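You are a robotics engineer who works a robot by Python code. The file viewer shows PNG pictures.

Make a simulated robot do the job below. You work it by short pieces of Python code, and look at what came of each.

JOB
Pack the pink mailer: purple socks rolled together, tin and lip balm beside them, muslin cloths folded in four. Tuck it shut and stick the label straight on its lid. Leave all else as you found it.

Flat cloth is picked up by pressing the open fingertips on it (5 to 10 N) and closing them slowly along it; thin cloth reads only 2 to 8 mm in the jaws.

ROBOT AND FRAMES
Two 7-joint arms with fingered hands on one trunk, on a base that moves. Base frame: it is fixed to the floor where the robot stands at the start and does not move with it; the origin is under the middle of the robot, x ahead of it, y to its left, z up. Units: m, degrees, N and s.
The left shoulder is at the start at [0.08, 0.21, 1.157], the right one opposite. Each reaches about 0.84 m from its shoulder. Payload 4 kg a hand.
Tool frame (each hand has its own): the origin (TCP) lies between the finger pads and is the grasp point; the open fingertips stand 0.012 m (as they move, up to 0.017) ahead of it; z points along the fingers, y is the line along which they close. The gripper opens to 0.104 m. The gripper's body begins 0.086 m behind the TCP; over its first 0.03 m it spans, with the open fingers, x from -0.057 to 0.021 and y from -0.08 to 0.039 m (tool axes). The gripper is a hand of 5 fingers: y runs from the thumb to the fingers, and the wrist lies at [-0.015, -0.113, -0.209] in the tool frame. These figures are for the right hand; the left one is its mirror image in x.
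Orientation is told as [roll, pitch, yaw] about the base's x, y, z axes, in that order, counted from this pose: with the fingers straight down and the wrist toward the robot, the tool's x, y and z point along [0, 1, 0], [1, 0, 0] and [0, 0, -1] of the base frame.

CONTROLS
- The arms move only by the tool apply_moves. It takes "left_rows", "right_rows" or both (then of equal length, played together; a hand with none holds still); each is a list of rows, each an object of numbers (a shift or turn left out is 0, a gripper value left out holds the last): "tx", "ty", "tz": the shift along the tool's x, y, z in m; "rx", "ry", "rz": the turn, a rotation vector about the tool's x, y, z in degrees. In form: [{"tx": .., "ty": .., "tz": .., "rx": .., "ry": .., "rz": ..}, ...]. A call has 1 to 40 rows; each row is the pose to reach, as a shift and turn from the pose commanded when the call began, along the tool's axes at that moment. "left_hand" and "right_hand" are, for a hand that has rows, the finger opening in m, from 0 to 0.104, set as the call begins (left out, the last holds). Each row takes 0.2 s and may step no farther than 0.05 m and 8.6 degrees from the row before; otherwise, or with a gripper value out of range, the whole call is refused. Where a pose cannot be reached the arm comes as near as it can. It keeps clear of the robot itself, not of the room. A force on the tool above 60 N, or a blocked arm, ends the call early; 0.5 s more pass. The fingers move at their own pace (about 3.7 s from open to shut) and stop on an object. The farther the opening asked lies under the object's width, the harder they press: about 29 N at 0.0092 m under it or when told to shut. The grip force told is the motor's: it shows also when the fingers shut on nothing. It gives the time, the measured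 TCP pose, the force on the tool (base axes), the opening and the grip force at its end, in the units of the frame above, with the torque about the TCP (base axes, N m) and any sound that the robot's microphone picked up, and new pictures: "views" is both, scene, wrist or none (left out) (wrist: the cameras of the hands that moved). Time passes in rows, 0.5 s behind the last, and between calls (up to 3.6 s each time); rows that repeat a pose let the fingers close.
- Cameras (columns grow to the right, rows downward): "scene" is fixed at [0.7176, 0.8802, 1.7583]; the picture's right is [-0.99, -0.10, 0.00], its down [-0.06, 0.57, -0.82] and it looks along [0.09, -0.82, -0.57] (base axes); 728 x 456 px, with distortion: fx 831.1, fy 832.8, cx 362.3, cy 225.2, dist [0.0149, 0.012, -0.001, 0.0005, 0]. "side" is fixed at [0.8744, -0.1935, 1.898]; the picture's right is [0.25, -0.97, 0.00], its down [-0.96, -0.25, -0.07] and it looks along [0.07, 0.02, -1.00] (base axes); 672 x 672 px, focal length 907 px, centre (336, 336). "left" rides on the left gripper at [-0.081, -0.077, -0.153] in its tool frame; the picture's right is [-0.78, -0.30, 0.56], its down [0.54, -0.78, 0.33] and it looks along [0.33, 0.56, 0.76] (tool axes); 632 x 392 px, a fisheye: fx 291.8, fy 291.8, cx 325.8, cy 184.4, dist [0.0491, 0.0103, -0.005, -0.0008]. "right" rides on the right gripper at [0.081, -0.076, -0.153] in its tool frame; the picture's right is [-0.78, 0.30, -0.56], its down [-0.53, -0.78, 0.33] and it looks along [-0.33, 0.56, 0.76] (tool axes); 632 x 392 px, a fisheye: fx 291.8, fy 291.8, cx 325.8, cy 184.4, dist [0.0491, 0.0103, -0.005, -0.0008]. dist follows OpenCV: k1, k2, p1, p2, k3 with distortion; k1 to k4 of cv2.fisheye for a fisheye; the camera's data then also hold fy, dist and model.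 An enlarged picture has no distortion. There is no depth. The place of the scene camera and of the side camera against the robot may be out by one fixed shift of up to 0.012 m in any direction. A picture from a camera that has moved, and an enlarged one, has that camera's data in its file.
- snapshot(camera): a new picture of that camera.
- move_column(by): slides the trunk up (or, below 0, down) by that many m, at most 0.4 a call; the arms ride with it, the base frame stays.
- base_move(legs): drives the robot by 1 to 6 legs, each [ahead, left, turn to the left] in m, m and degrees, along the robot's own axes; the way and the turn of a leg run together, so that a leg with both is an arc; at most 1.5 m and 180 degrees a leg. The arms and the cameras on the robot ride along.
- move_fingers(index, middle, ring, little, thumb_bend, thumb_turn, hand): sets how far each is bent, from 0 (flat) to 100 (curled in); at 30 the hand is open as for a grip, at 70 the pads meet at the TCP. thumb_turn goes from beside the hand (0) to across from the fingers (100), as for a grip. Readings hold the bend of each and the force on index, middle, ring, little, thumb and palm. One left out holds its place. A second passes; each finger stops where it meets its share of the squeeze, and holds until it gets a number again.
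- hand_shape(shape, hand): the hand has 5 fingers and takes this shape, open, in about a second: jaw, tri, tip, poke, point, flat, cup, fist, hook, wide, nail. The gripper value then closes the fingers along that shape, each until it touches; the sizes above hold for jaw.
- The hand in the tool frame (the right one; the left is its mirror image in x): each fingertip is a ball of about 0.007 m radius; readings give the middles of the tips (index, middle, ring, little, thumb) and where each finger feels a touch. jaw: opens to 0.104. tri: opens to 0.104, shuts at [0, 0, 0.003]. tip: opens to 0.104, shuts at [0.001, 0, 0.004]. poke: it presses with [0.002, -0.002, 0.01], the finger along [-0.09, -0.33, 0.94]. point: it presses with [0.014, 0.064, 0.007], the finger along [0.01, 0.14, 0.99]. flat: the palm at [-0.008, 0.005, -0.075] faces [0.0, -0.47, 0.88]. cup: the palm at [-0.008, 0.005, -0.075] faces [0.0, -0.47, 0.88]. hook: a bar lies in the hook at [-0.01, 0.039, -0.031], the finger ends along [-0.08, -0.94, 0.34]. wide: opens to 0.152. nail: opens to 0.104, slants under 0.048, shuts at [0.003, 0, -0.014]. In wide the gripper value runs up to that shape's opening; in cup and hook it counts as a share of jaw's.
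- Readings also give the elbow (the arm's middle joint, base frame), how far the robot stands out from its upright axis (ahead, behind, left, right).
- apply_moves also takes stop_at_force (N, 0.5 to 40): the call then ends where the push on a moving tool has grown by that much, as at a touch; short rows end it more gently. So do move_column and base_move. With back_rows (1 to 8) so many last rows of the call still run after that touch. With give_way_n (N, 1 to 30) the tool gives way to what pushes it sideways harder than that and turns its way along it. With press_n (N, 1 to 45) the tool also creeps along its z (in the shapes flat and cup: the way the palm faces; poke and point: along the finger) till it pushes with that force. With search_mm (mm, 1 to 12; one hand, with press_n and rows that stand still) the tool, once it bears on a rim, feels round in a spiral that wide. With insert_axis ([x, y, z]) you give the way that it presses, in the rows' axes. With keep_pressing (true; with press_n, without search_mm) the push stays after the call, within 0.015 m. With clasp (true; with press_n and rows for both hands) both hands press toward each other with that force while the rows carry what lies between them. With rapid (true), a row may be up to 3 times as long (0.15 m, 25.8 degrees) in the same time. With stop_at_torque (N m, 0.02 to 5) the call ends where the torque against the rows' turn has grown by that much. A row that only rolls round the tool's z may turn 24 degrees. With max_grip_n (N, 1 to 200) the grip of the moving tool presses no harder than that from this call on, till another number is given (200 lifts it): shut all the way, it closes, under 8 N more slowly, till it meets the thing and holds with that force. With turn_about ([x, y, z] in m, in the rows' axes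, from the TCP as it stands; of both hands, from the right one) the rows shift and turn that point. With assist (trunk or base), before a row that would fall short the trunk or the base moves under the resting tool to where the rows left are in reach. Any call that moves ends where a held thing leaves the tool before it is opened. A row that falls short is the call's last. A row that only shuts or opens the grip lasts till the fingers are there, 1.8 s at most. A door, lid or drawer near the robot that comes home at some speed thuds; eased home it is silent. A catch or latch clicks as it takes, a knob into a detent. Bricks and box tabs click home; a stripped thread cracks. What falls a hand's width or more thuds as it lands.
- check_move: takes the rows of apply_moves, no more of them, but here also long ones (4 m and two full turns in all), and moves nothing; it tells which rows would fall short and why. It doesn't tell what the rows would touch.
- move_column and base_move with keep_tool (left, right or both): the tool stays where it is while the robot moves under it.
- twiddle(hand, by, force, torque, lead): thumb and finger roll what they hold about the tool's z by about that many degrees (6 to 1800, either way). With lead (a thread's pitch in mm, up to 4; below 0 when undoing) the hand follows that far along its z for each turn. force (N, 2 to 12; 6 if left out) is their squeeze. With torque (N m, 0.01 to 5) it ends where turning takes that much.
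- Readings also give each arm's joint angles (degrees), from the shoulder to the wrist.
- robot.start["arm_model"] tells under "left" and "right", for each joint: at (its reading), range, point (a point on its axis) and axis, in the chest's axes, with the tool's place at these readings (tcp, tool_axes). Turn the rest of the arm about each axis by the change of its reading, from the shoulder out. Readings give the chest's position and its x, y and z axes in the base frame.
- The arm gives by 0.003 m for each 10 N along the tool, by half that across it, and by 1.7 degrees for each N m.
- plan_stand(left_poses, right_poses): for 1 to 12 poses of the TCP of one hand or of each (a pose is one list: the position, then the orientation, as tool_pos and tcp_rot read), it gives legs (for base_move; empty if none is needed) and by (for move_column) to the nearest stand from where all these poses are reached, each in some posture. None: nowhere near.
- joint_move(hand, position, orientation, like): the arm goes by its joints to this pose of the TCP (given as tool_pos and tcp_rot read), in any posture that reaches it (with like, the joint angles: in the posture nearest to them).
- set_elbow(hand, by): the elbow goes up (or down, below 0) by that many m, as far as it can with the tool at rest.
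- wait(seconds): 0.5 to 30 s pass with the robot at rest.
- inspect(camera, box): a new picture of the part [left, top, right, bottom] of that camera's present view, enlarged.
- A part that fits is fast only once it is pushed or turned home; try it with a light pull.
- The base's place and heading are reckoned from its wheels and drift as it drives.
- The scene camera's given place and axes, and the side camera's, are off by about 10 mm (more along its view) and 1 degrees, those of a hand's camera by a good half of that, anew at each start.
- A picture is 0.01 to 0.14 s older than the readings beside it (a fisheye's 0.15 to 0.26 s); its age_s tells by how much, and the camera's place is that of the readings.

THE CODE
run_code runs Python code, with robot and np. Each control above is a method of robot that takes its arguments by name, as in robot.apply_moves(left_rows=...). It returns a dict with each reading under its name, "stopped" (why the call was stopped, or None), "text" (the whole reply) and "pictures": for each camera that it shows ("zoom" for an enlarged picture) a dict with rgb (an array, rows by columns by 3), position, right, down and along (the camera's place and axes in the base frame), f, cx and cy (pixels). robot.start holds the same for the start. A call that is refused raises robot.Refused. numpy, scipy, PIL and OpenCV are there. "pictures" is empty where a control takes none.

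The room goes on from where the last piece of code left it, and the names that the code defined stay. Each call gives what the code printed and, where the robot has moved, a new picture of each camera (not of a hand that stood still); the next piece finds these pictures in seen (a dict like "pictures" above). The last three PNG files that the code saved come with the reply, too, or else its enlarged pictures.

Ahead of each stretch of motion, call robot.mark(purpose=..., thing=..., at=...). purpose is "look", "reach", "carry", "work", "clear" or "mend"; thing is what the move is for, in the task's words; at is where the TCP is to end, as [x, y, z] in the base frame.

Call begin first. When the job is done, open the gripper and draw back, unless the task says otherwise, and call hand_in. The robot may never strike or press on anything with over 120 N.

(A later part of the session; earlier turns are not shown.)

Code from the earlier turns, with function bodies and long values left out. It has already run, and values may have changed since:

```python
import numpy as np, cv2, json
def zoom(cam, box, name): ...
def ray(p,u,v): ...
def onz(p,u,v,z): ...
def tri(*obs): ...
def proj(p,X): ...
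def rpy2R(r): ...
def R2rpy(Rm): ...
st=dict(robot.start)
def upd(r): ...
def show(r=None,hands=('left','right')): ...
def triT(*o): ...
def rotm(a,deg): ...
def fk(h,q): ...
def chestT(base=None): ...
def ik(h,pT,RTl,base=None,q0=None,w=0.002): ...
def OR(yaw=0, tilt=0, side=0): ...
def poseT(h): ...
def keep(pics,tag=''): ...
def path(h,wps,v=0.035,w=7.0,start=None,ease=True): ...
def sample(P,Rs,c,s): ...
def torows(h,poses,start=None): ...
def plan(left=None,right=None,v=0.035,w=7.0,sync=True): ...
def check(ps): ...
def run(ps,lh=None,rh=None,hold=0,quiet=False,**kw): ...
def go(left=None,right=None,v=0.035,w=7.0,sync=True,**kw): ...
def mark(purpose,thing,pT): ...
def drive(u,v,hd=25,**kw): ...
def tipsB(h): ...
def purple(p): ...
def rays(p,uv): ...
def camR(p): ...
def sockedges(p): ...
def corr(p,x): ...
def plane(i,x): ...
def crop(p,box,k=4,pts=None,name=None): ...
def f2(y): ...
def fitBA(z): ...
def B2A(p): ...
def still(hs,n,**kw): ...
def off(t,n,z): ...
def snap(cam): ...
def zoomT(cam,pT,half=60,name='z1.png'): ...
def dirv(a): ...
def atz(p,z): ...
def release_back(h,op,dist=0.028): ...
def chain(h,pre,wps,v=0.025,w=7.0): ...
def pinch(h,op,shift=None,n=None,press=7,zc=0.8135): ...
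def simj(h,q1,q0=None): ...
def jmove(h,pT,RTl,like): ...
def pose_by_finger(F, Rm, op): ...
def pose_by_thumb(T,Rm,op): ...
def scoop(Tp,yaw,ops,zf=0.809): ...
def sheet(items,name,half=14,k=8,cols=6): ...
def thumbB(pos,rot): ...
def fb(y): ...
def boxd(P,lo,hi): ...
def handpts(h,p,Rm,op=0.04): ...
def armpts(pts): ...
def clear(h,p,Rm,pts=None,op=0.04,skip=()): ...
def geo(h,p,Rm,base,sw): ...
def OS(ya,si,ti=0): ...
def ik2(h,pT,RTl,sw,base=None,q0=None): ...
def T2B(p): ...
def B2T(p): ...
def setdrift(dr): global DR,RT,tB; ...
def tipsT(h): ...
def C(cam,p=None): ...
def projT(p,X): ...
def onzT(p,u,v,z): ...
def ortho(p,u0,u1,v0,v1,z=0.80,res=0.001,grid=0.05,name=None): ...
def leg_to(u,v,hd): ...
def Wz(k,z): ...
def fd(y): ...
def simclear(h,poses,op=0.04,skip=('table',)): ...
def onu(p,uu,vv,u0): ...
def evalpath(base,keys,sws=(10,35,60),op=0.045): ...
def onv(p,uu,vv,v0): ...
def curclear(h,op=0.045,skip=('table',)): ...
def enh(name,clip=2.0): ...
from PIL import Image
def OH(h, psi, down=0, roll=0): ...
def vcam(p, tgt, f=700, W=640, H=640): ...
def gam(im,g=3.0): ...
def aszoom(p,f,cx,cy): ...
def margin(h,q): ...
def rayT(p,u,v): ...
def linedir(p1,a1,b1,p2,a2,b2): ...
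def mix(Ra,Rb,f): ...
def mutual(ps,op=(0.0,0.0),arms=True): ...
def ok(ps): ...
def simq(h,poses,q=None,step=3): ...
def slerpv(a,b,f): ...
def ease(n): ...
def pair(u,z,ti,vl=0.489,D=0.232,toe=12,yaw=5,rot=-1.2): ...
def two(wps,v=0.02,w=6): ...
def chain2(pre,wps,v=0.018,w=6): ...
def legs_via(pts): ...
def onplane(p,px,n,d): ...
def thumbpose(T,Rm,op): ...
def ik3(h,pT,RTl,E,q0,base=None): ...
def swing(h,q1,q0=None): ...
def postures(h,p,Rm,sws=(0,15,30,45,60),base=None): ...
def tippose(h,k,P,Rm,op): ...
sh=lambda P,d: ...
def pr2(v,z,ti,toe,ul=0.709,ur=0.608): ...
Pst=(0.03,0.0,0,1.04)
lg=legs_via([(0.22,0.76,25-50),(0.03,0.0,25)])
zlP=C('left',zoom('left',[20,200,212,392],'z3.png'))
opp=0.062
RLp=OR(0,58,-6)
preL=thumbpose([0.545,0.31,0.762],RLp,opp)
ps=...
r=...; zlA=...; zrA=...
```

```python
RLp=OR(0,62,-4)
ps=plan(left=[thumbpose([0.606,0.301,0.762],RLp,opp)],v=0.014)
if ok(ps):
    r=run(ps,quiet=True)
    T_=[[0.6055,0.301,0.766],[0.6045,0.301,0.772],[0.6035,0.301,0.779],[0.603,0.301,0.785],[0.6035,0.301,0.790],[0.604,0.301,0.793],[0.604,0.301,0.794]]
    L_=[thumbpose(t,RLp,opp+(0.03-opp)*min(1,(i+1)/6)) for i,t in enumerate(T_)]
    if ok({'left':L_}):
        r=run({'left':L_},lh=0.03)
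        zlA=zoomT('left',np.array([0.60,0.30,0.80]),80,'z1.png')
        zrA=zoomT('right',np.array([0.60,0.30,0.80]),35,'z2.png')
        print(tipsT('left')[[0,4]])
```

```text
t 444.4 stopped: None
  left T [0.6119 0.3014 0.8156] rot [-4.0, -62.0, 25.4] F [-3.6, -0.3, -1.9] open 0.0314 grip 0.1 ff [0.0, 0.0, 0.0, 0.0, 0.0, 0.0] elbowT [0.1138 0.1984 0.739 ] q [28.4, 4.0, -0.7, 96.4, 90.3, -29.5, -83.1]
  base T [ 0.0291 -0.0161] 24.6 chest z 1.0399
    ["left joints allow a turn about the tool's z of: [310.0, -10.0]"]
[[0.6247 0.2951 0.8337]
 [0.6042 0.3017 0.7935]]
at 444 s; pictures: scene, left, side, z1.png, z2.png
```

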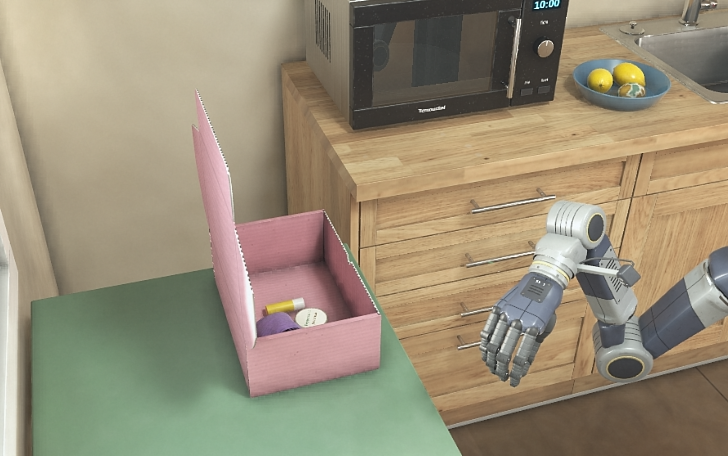

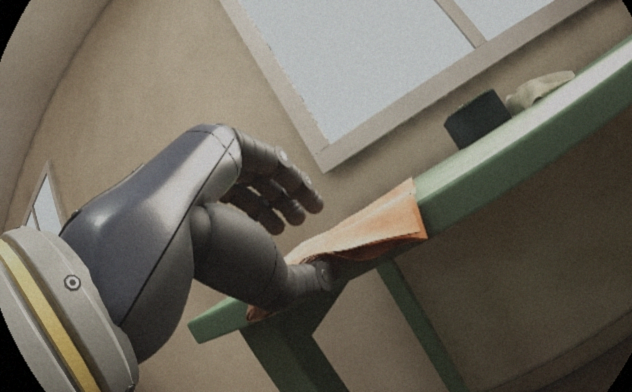

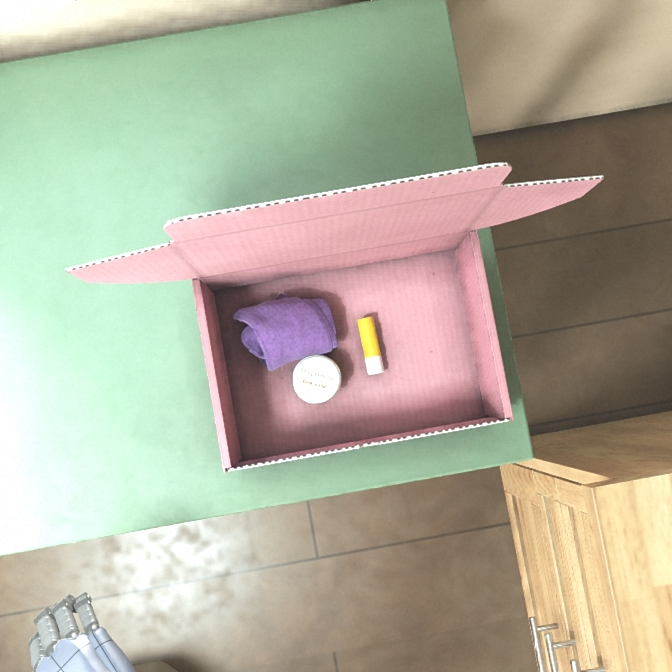

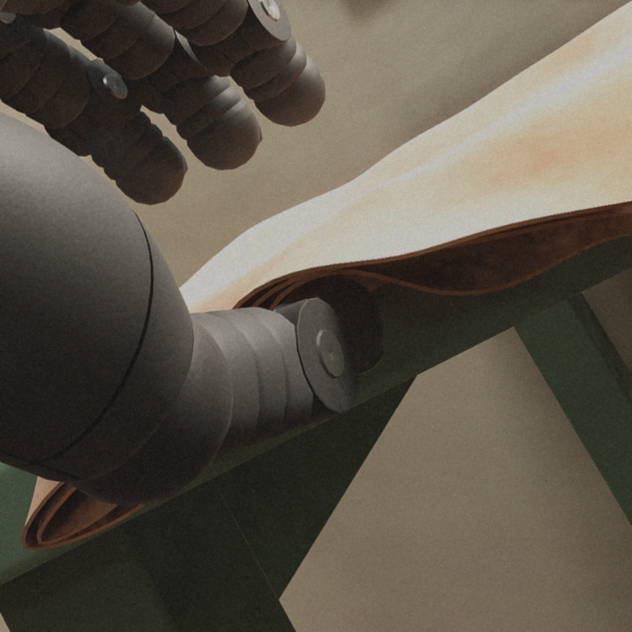

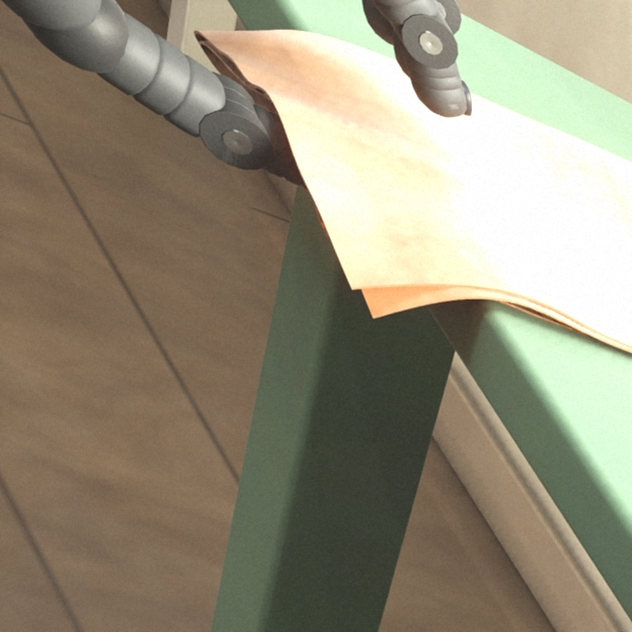

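```python
T_=[[0.607,0.301,0.7955],[0.6095,0.301,0.798],[0.611,0.301,0.8005],[0.612,0.301,0.803],[0.6125,0.301,0.8045],[0.6125,0.301,0.805]]
L_=[thumbpose(t,RLp,0.031*(1-min(1,(i+1)/6))) for i,t in enumerate(T_)]
if ok({'left':L_}):
    r=run({'left':L_},lh=0.0,hold=2,max_grip_n=14)
    zlA=zoomT('left',np.array([0.61,0.30,0.81]),80,'z1.png')
    zrA=zoomT('right',np.array([0.61,0.30,0.81]),35,'z2.png')
    print(st['left_fingertips'])
```

```text
t 446.2 stopped: None
  left T [0.6137 0.3015 0.8141] rot [-4.0, -62.1, 25.4] F [-3.7, -0.2, -0.4] open 0.0 grip 14.0 ff [0.0, 0.1, 0.1, 0.0, 0.0, 0.0] elbowT [0.1151 0.1988 0.739 ] q [28.2, 4.3, -0.7, 95.9, 90.9, -29.3, -83.8]
  base T [ 0.0291 -0.0161] 24.6 chest z 1.0399
    ["left joints allow a turn about the tool's z of: [310.0, -20.0]"]
[[-0.0071, 0.0054, 0.0048], [0.012, 0.0039, 0.0047], [0.0278, -0.0008, 0.0018], [0.0432, 0.0021, -0.012], [-0.0002, -0.009, 0.004]]
at 446 s; pictures: scene, left, side, z1.png, z2.png
```

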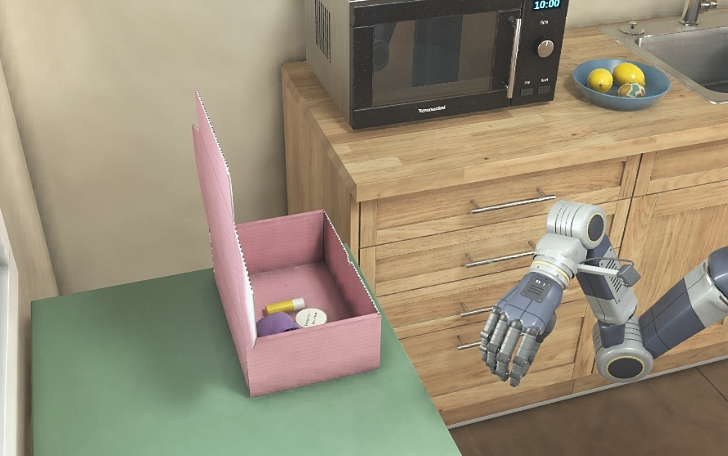

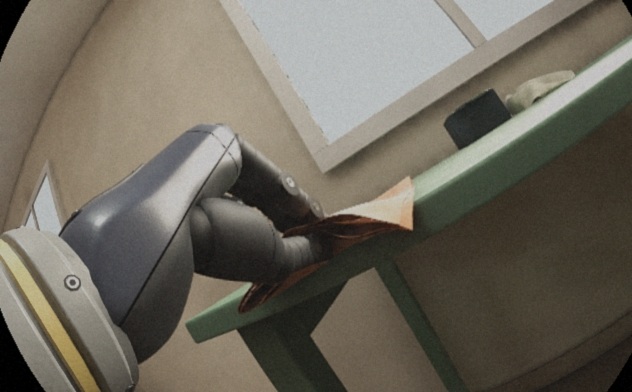

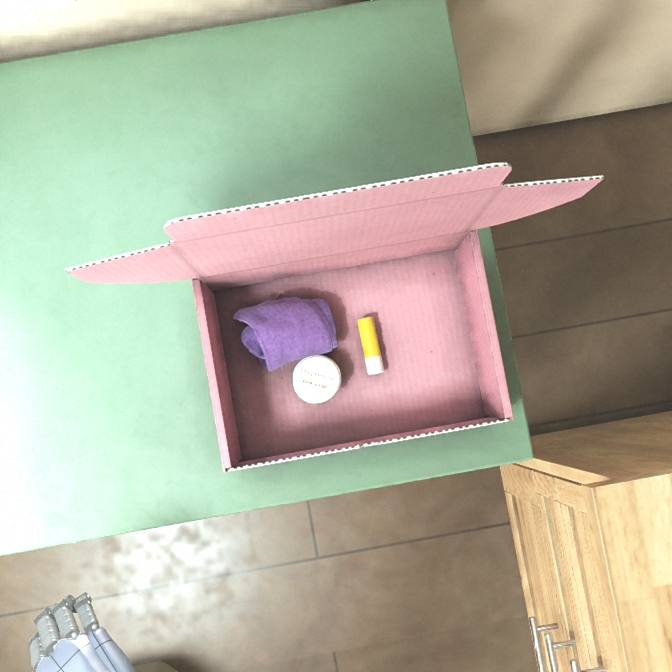

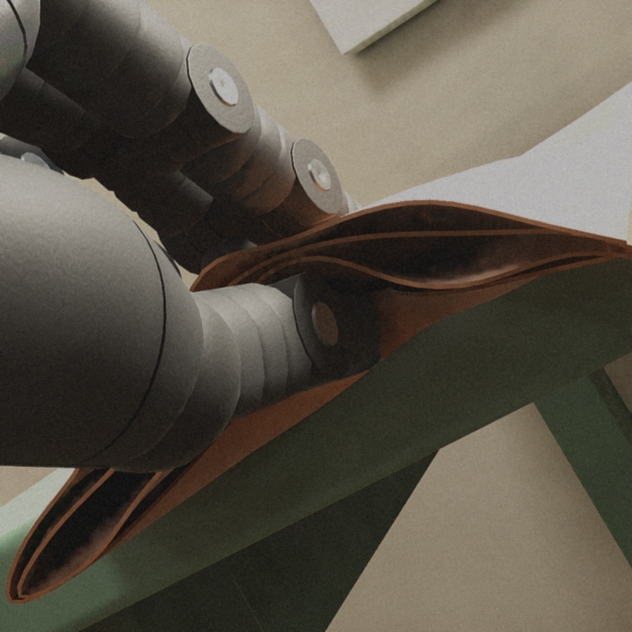

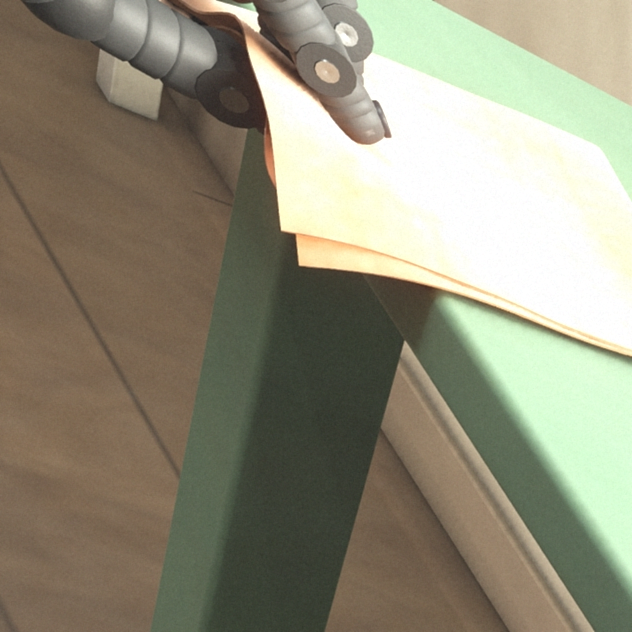

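```python
p0,R0_=poseT('left')
mark('carry','orange muslin cloth',np.array([0.76,-0.62,0.86]))
ps=plan(left=[(np.array([0.625,0.30,0.85]),OR(-2,48,-3)),(np.array([0.655,0.295,0.90]),OR(-6,28,0)),(np.array([0.69,0.27,0.955]),OR(-15,10,0))],v=0.018,w=6)
print(len(ps['left']),simq('left',ps['left'])[-1])
if ok(ps):
    r=run(ps)
    zlA=zoomT('left',np.array([0.70,0.27,0.89]),90,'z1.png')
    zrA=zoomT('right',np.array([0.70,0.27,0.89]),60,'z2.png')
```

```text
11 [20, 68, -7, 70, 27, -93, -17]
t 448.9 stopped: None
  left T [0.6905 0.2698 0.9546] rot [-0.1, -10.0, 10.0] F [-1.0, -0.5, -0.4] open 0.0 grip 13.5 ff [0.1, 0.0, 0.0, 0.1, 0.0, 0.1] elbowT [0.3632 0.2988 0.907 ] q [22.2, 67.7, -9.0, 71.0, 29.8, -93.2, -15.8]
  base T [ 0.0291 -0.0161] 24.6 chest z 1.039
    ["left joints allow a turn about the tool's z of: [70.0, -130.0]"]
at 450 s; pictures: scene, left, side, z1.png, z2.png
```

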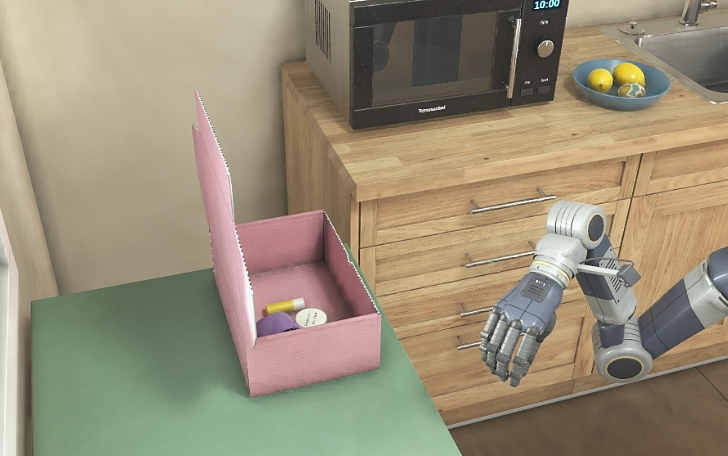

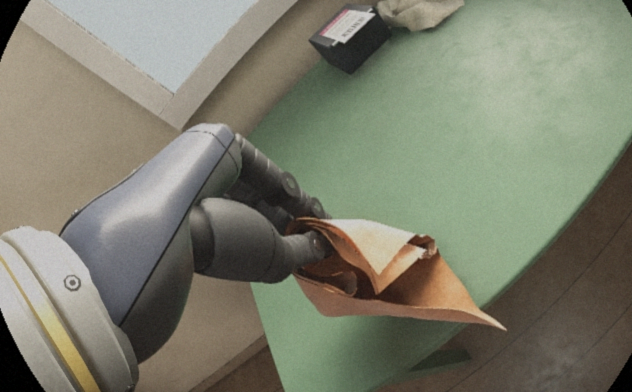

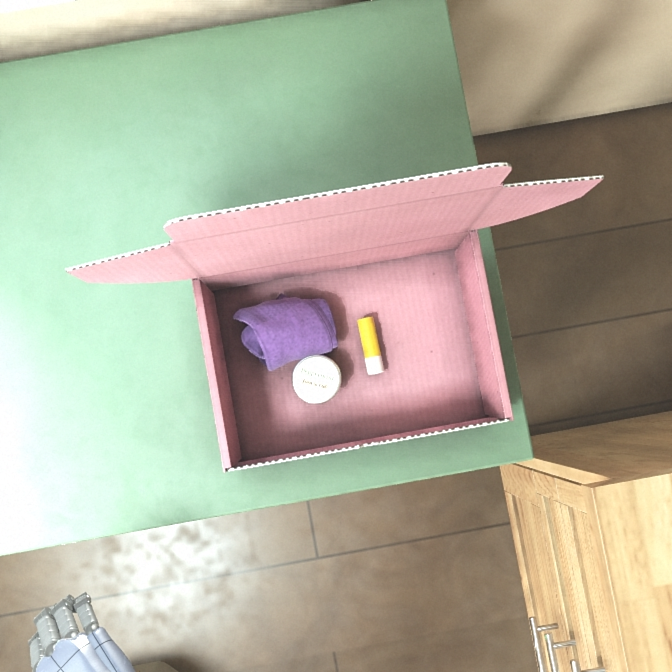

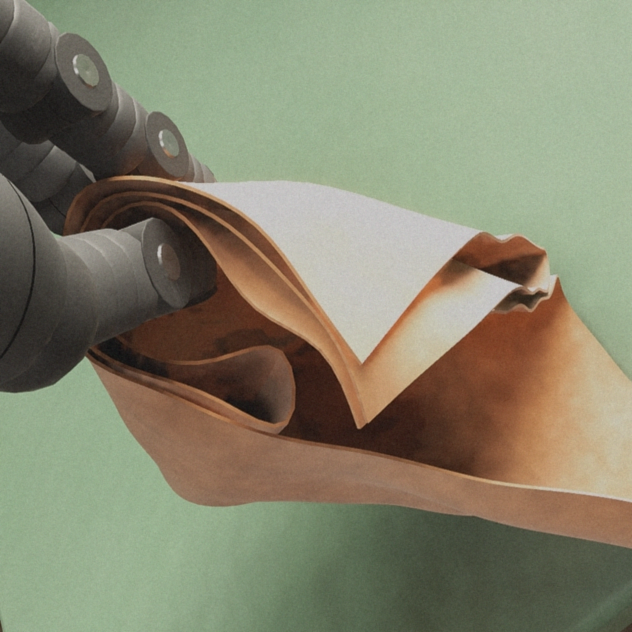

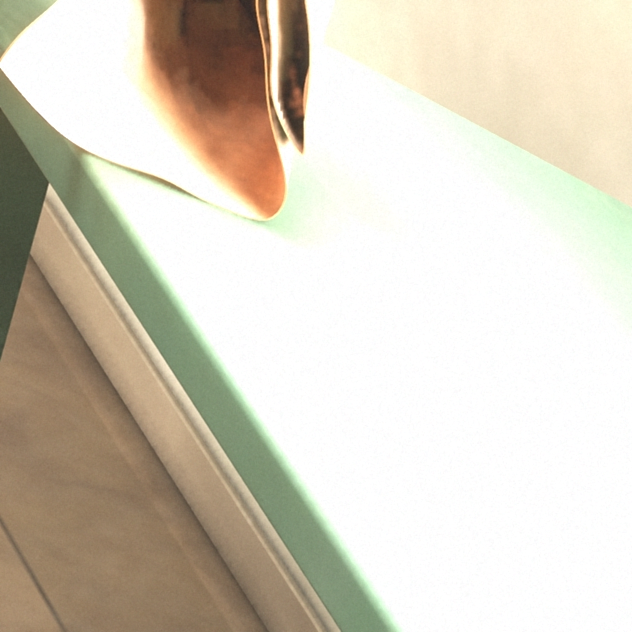

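```python
zrB=C('right',zoom('right',[40,0,260,220],'z2.png'))
zlB=zoomT('left',np.array([0.67,0.27,0.85]),130,'z1.png')
v_=vcam(zrB,[0.67,0.27,0.87],f=1500); Image.fromarray(gam(v_['rgb'],3)).save('v1.png')
```

```text
at 450 s; pictures: z2.png, z1.png, v1.png
```

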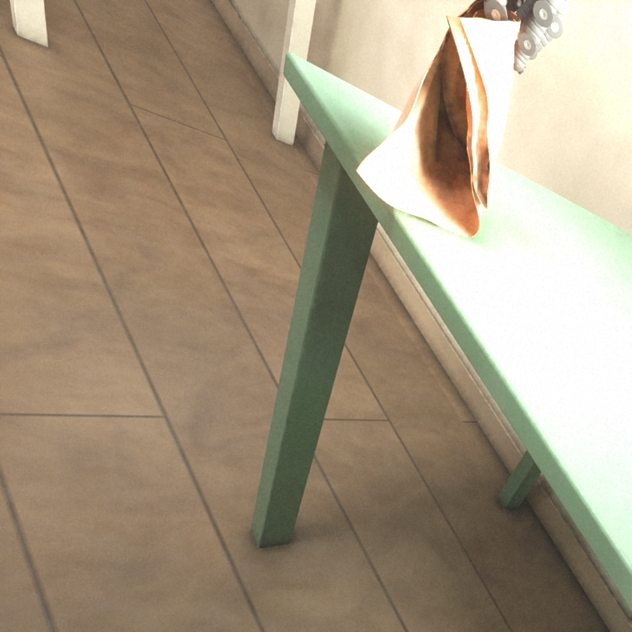

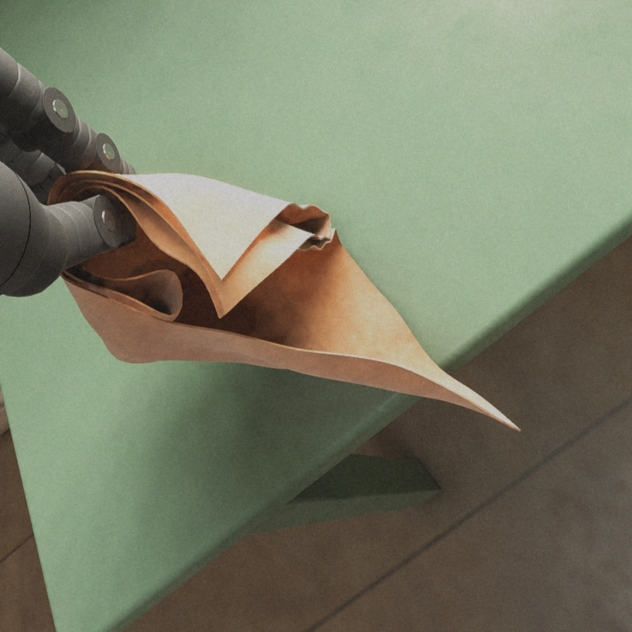

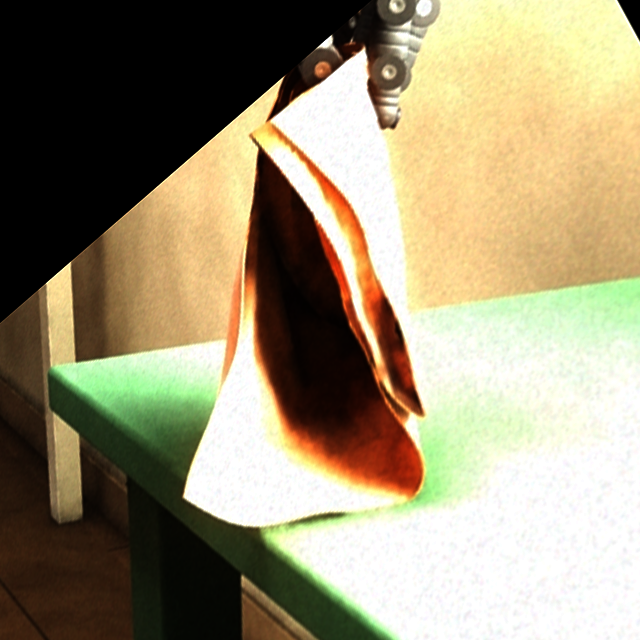

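```python
print('slipped corner',triT((zlB,521,431),(zrB,357,171)))
print('slipped far corner',triT((zlB,336,229),(zrB,478,228)))
print('held right corners',triT((zlB,221,316),(zrB,447,17)),triT((zlB,223,281),(zrB,458,16)))
print('edge on table',onzT(zlB,440,368,0.802),onzT(zlB,385,298,0.802),onzT(zrB,398,211,0.802),onzT(zrB,470,237,0.802))
```

```text
slipped corner (array([0.5866, 0.2241, 0.8261]), [0.0007, 0.0007])
slipped far corner (array([0.6881, 0.221 , 0.819 ]), [0.0001, 0.0001])
held right corners (array([0.633 , 0.2579, 0.9494]), [0.0005, 0.0005]) (array([0.6362, 0.2501, 0.956 ]), [0.0001, 0.0001])
edge on table [0.6195 0.2315 0.802 ] [0.6546 0.2279 0.802 ] [0.6258 0.2323 0.802 ] [0.6914 0.2319 0.802 ]
at 450 s; pictures: none, as the robot has not moved
```

```python
mark('mend','orange muslin cloth',np.array([0.612,0.298,0.824]))
ps=plan(left=[(np.array([0.655,0.293,0.90]),OR(-5,28,0)),(np.array([0.622,0.298,0.852]),OR(-2,48,-3)),(np.array([0.610,0.298,0.824]),OR(0,60,-4))],v=0.016,w=5)
if ok(ps):
    r=run(ps)
    zlA=zoomT('left',np.array([0.62,0.30,0.81]),100,'z1.png')
    zrA=zoomT('right',np.array([0.65,0.30,0.81]),45,'z2.png')
```

```text
t 452.8 stopped: None
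  left T [0.6097 0.2984 0.8236] rot [-3.6, -60.0, 24.9] F [-3.6, -1.0, -2.3] open 0.0 grip 14.4 ff [0.0, 0.0, 0.1, 0.1, 0.0, 0.0] elbowT [0.1146 0.2002 0.7391] q [30.9, 4.4, -3.6, 99.5, 80.2, -29.9, -72.5]
  base T [ 0.0291 -0.0161] 24.6 chest z 1.0391
    ["left joints allow a turn about the tool's z of: [310.0, -10.0]"]
at 453 s; pictures: scene, left, side, z1.png, z2.png
```

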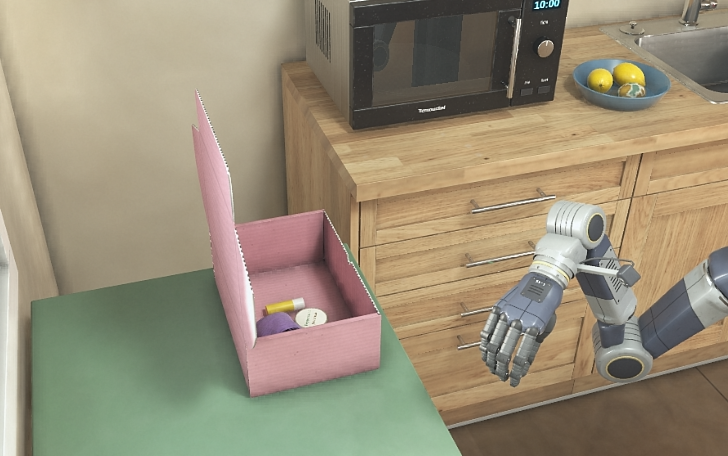

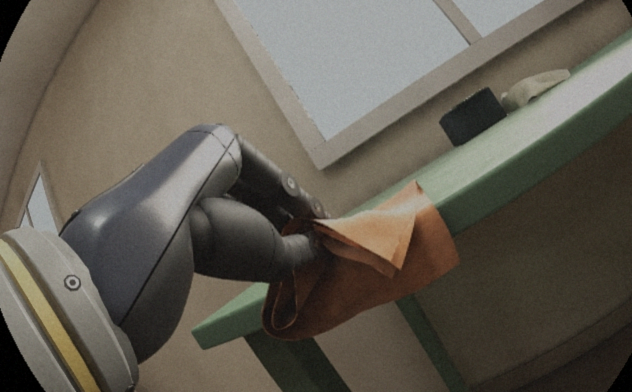

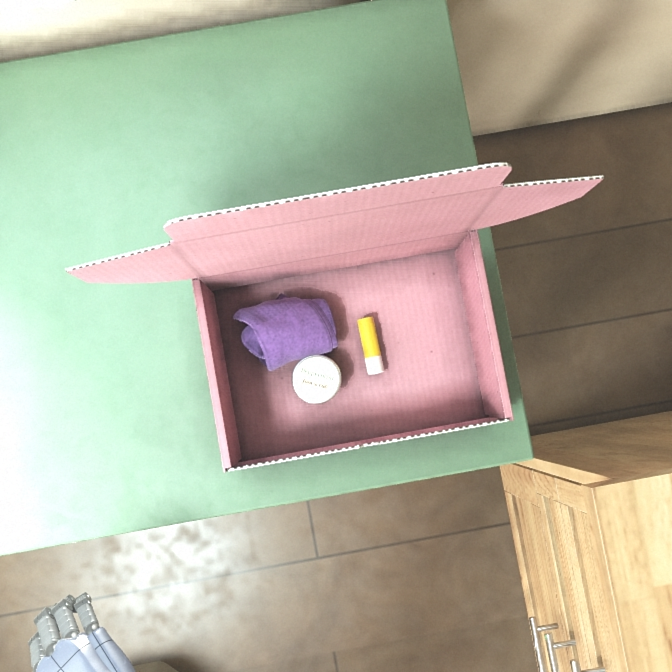

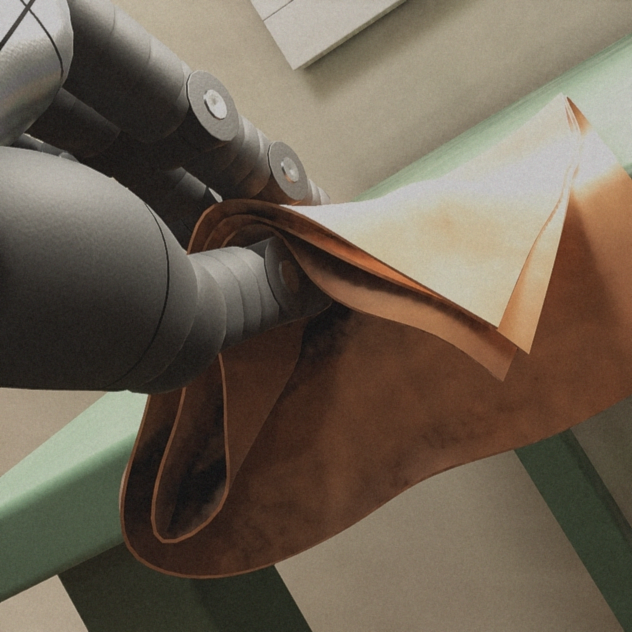

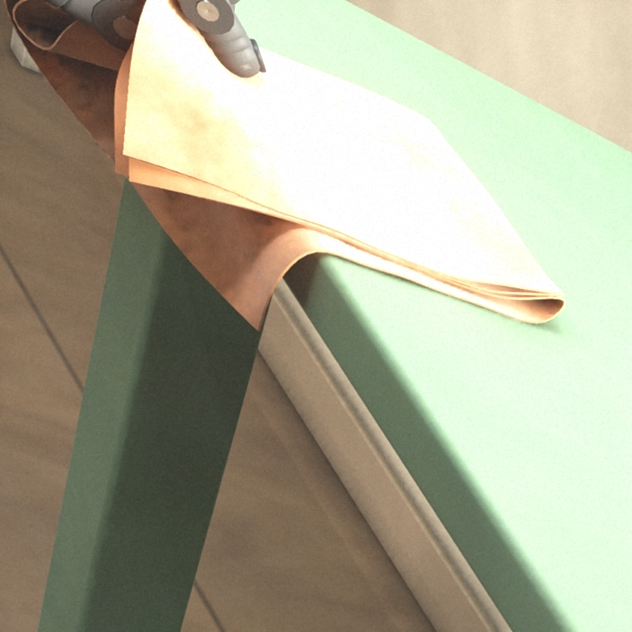

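```python
pl=snap('left')
zlC=zoomT('left',np.array([0.61,0.245,0.79]),70,'z1.png')
print('bottom corner',triT((pl,459,264),(zrA,259,330)))
print('top corners',triT((zlA,499,327),(zrA,124,155)),triT((zlA,529,354),(zrA,130,181)),triT((zlA,503,380),(zrA,116,172)))
print('far fold',triT((zlA,567,96),(zrA,563,303)),onzT(zrA,540,322,0.801),onzT(zrA,432,122,0.81))
print('table edge',onzT(zrA,322,258,0.8))
```

```text
bottom corner (array([0.6106, 0.2287, 0.7637]), [0.0016, 0.0016])
top corners (array([0.5776, 0.257 , 0.7947]), [0.0012, 0.0012]) (array([0.5795, 0.2553, 0.7877]), [0.0013, 0.0013]) (array([0.5782, 0.2616, 0.786 ]), [0.0012, 0.0012])
far fold (array([0.7064, 0.2273, 0.8148]), [0.0009, 0.0009]) [0.7058 0.235  0.801 ] [0.7162 0.3601 0.81  ]
table edge [0.622  0.2269 0.8   ]
at 453 s; pictures: z1.png
```

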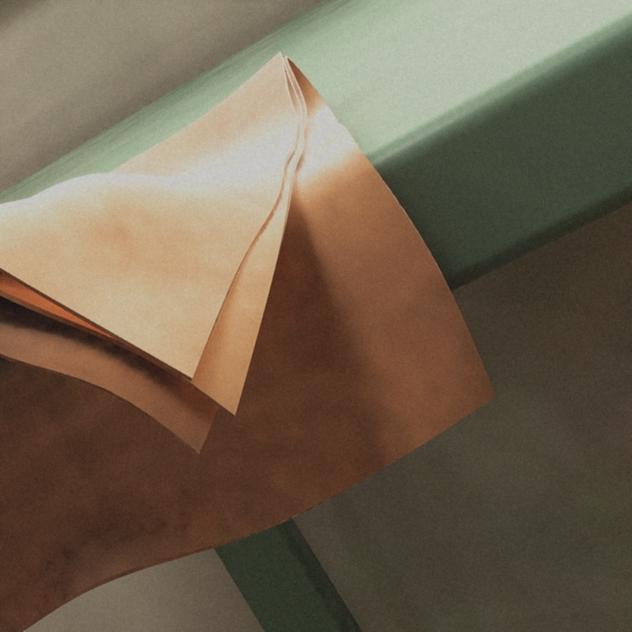

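```python
R_=OR(0,66,-4)
ps=plan(left=[(np.array([0.598,0.298,0.812]),OR(0,64,-4)),(np.array([0.594,0.298,0.803]),R_)],v=0.008)
if ok(ps):
    r=run(ps,quiet=True)
    p=np.array([0.594,0.298,0.803])
    pre=[(p,R_),(p,R_),(p+[-0.003,0,-0.002],R_),(p+[-0.010,0,-0.005],R_),(p+[-0.020,0,-0.008],R_),(p+[-0.032,0,-0.008],R_)]
    L_=chain('left',pre,[(np.array([0.53,0.298,0.81]),OR(0,58,-4))],v=0.014)
    if ok({'left':L_}):
        mark('clear','orange muslin cloth',L_[-1][0])
        r=run({'left':L_},lh=0.03)
        zlA=zoomT('left',np.array([0.62,0.30,0.79]),90,'z1.png')
        zrA=zoomT('right',np.array([0.65,0.30,0.81]),45,'z2.png')
```

```text
t 457.0 stopped: None
  left T [0.5305 0.2972 0.8104] rot [-4.5, -57.7, 25.3] F [-2.7, 0.0, -1.7] open 0.0305 grip 0.1 ff [0.0, 0.0, 0.0, 0.0, 0.0, 0.0] elbowT [0.0566 0.1612 0.746 ] q [32.4, -9.1, 3.8, 110.7, 84.0, -38.9, -75.2]
  base T [ 0.0291 -0.0161] 24.6 chest z 1.039
    ["left joints allow a turn about the tool's z of: [300.0, -20.0]"]
at 458 s; pictures: scene, left, side, z1.png, z2.png
```

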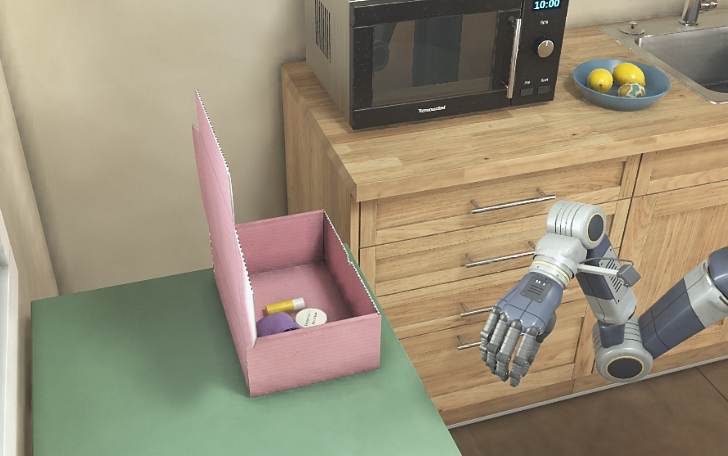

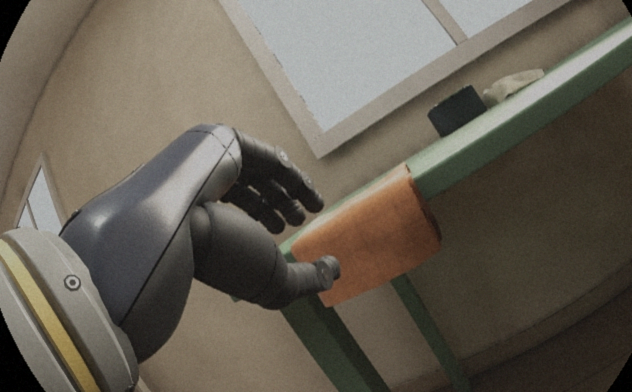

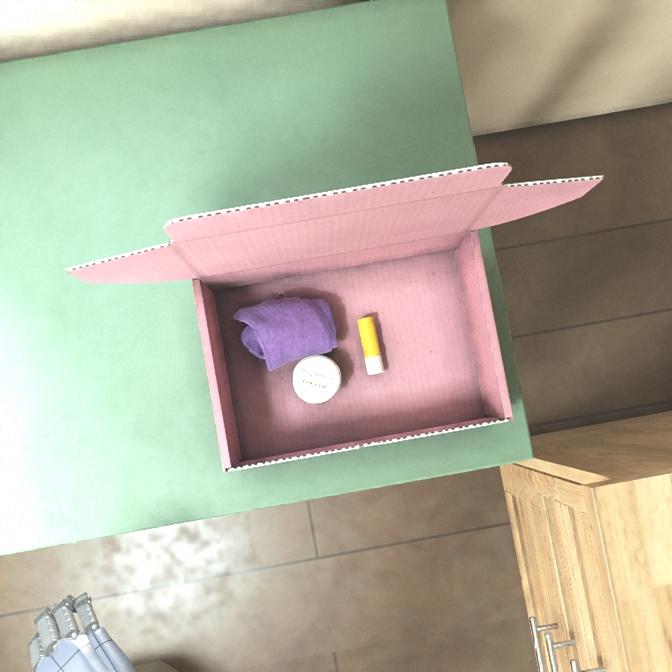

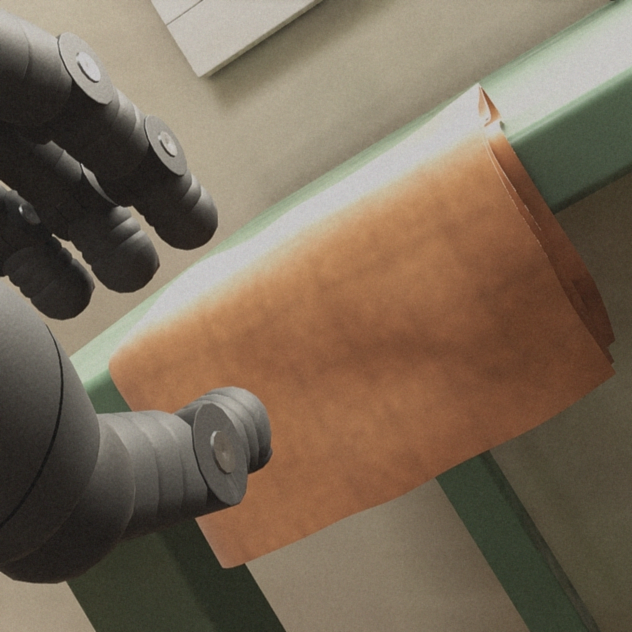

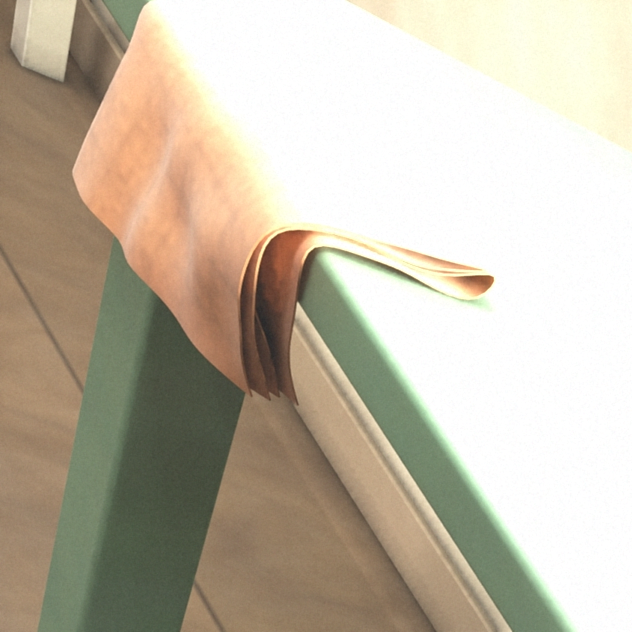

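```python
print('outer right',triT((zlA,614,373),(zrA,250,395))); print('inner right',triT((zlA,612,343),(zrA,297,404)))
print('left',triT((zlA,224,568),(zrA,73,175))); print('far fold',triT((zlA,480,85),(zrA,493,277)))
for uu in (0.60,0.615): print(uu,[onplane(zlA,p_,np.array([1.,0,0]),uu).round(4).tolist() for p_ in [(437,476),(340,517)]])
RLp=OR(0,76,-4); opp=0.088
for T in ([0.57,0.295,0.715],[0.638,0.295,0.715],[0.625,0.295,0.74],[0.595,0.295,0.765]):
    p,Rm=thumbpose(T,RLp,opp); print(p.round(3),handpts('left',p,Rm,opp)[0][[0,2,4,9,10]].round(3).tolist())
```

```text
outer right (array([0.6172, 0.2362, 0.7327]), [0.0012, 0.0012])
inner right (array([0.6309, 0.233 , 0.7357]), [0.0013, 0.0013])
left (array([0.6051, 0.3595, 0.7333]), [0.0009, 0.0009])
far fold (array([0.6768, 0.226 , 0.8154]), [0.0007, 0.0007])
0.6 [[0.6, 0.2885, 0.7336], [0.6, 0.3184, 0.7349]]
0.615 [[0.615, 0.2925, 0.7279], [0.615, 0.3242, 0.7293]]
[0.58  0.295 0.766] [[0.595, 0.289, 0.815], [0.594, 0.323, 0.815], [0.57, 0.295, 0.716], [0.533, 0.298, 0.723], [0.485, 0.301, 0.738]]
[0.648 0.295 0.766] [[0.663, 0.289, 0.815], [0.662, 0.323, 0.815], [0.638, 0.295, 0.716], [0.601, 0.298, 0.723], [0.553, 0.301, 0.738]]
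[0.635 0.295 0.791] [[0.65, 0.289, 0.84], [0.649, 0.323, 0.84], [0.625, 0.295, 0.741], [0.588, 0.298, 0.748], [0.54, 0.301, 0.763]]
[0.605 0.295 0.816] [[0.62, 0.289, 0.865], [0.619, 0.323, 0.865], [0.595, 0.295, 0.766], [0.558, 0.298, 0.773], [0.51, 0.301, 0.788]]
at 458 s; pictures: none, as the robot has not moved
```

```python
RLp=OR(0,74,-4); opp=0.097; vv=0.295
A_=thumbpose([0.555,vv,0.714],RLp,opp); B_=thumbpose([0.644,vv,0.714],RLp,opp)
p1=plan(left=[A_],v=0.004,w=1.4)['left']; print(len(p1))
p0,R0_=poseT('left'); n=12
p1=[(p0+(A_[0]-p0)*f,mix(R0_,RLp,f)) for f in ease(n)]
L_=chain('left',p1,[B_],v=0.014)
print(len(L_),simq('left',L_),simclear('left',L_,opp,skip=()),handpts('left',*B_,opp)[0][:5].round(3).tolist())
if ok({'left':L_}):
    mark('reach','orange muslin cloth',np.array([0.59,vv,0.80]))
    r=run({'left':L_},lh=opp)
    zlA=zoomT('left',np.array([0.62,0.30,0.76]),90,'z1.png')
    zrA=zoomT('right',np.array([0.63,0.30,0.77]),45,'z2.png')
```

```text
15
20 [[32, -9, 3, 109, 86, -38, -78], [33, -9, 1, 103, 100, -37, -93], [34, -7, -1, 97, 114, -38, -108], [35, -5, -4, 90, 127, -42, -122], [35, -2, -6, 84, 133, -43, -129], [32, 4, -7, 78, 137, -40, -132], [29, 10, -8, 72, 142, -38, -137], [29, 11, -8, 71, 143, -38, -137]] (-0.025, 'table', 9) [[0.675, 0.289, 0.822], [0.677, 0.306, 0.821], [0.674, 0.323, 0.822], [0.661, 0.339, 0.826], [0.644, 0.295, 0.715]]
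t 462.0 stopped: None
  left T [0.6573 0.2958 0.7694] rot [-3.7, -73.8, 25.0] F [-3.0, 1.0, -2.1] open 0.0966 grip 0.0 ff [0.0, 0.1, 0.0, 0.1, 0.1, 0.1] elbowT [0.1447 0.217  0.741 ] q [28.6, 10.9, -7.0, 71.2, 142.1, -37.6, -136.8]
  base T [ 0.0291 -0.0161] 24.6 chest z 1.0391
    ["left joints allow a turn about the tool's z of: [320.0, -20.0]"]
at 462 s; pictures: scene, left, side, z1.png, z2.png
```

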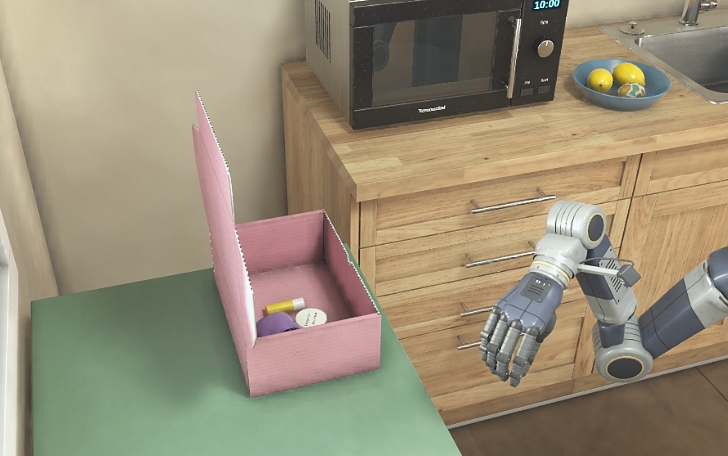

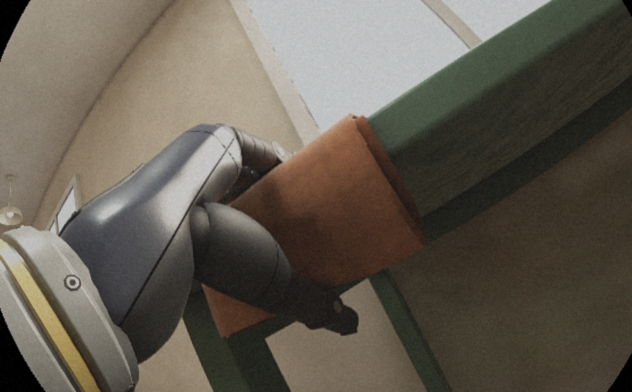

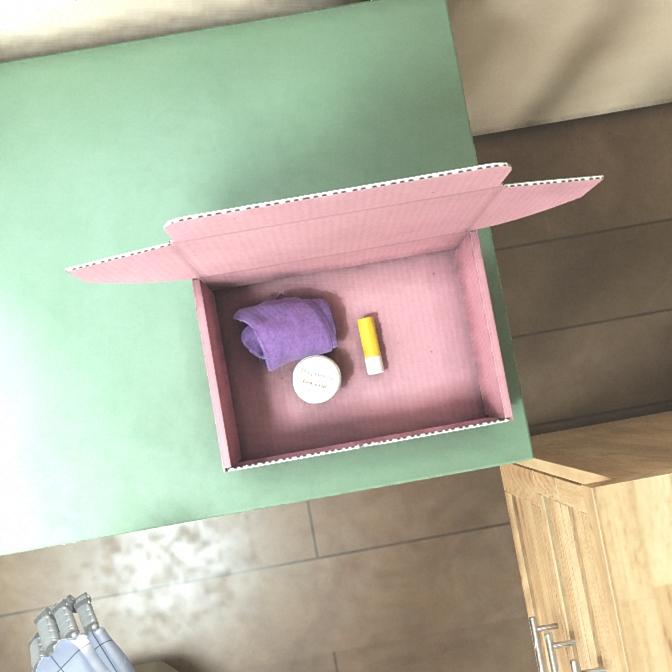

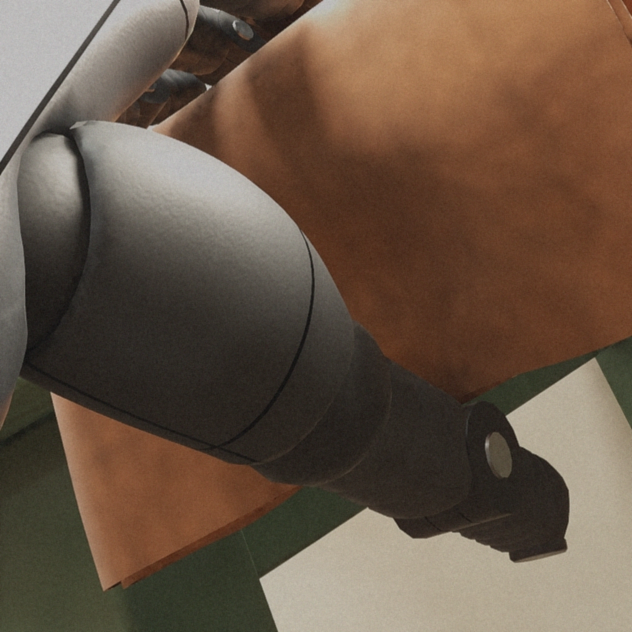

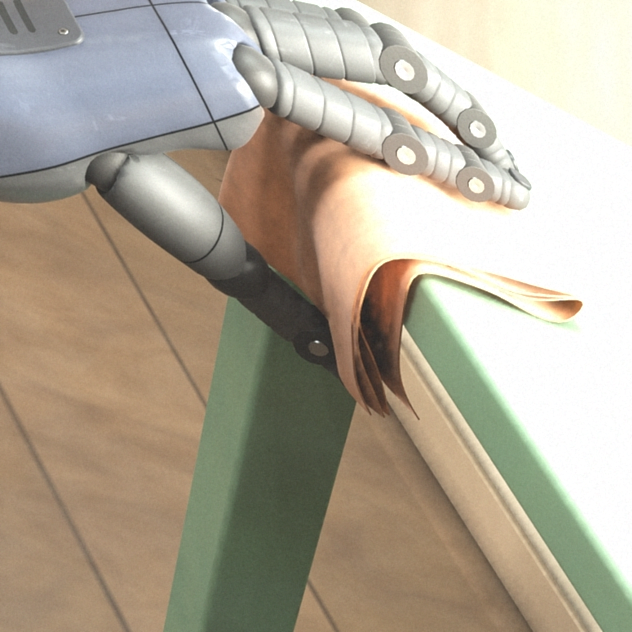

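```python
T_=[(0.645,0.721),(0.645,0.730),(0.640,0.739),(0.630,0.745),(0.618,0.749),(0.606,0.755),(0.597,0.763),(0.590,0.772),(0.586,0.780),(0.584,0.785),(0.584,0.787)]
L_=[thumbpose([a,vv,b],RLp,opp+(0.036-opp)*min(1,(i+1)/11)) for i,(a,b) in enumerate(T_)]
print([handpts('left',*x,opp+(0.036-opp)*min(1,(i+1)/11))[0][1].round(3)[[0,2]].tolist() for i,x in enumerate(L_)])
if ok({'left':L_}):
    r=run({'left':L_},lh=0.036)
    zlA=zoomT('left',np.array([0.585,0.30,0.79]),90,'z1.png')
    zrA=zoomT('right',np.array([0.61,0.30,0.79]),45,'z2.png')
```

```text
[[0.676, 0.823], [0.675, 0.827], [0.668, 0.83], [0.656, 0.831], [0.643, 0.83], [0.629, 0.83], [0.619, 0.833], [0.61, 0.837], [0.605, 0.839], [0.601, 0.839], [0.6, 0.836]]
t 464.9 stopped: None
  left T [0.5876 0.2957 0.8123] rot [-4.3, -74.2, 25.6] F [-3.3, 0.2, -2.6] open 0.0358 grip 0.1 ff [0.0, 0.1, 0.0, 0.0, 0.0, 0.0] elbowT [0.0895 0.1843 0.74  ] q [33.6, -1.2, -5.1, 91.3, 127.0, -36.9, -119.9]
  base T [ 0.0291 -0.0161] 24.6 chest z 1.039
    ["left joints allow a turn about the tool's z of: [310.0, -30.0]"]
at 465 s; pictures: scene, left, side, z1.png, z2.png
```

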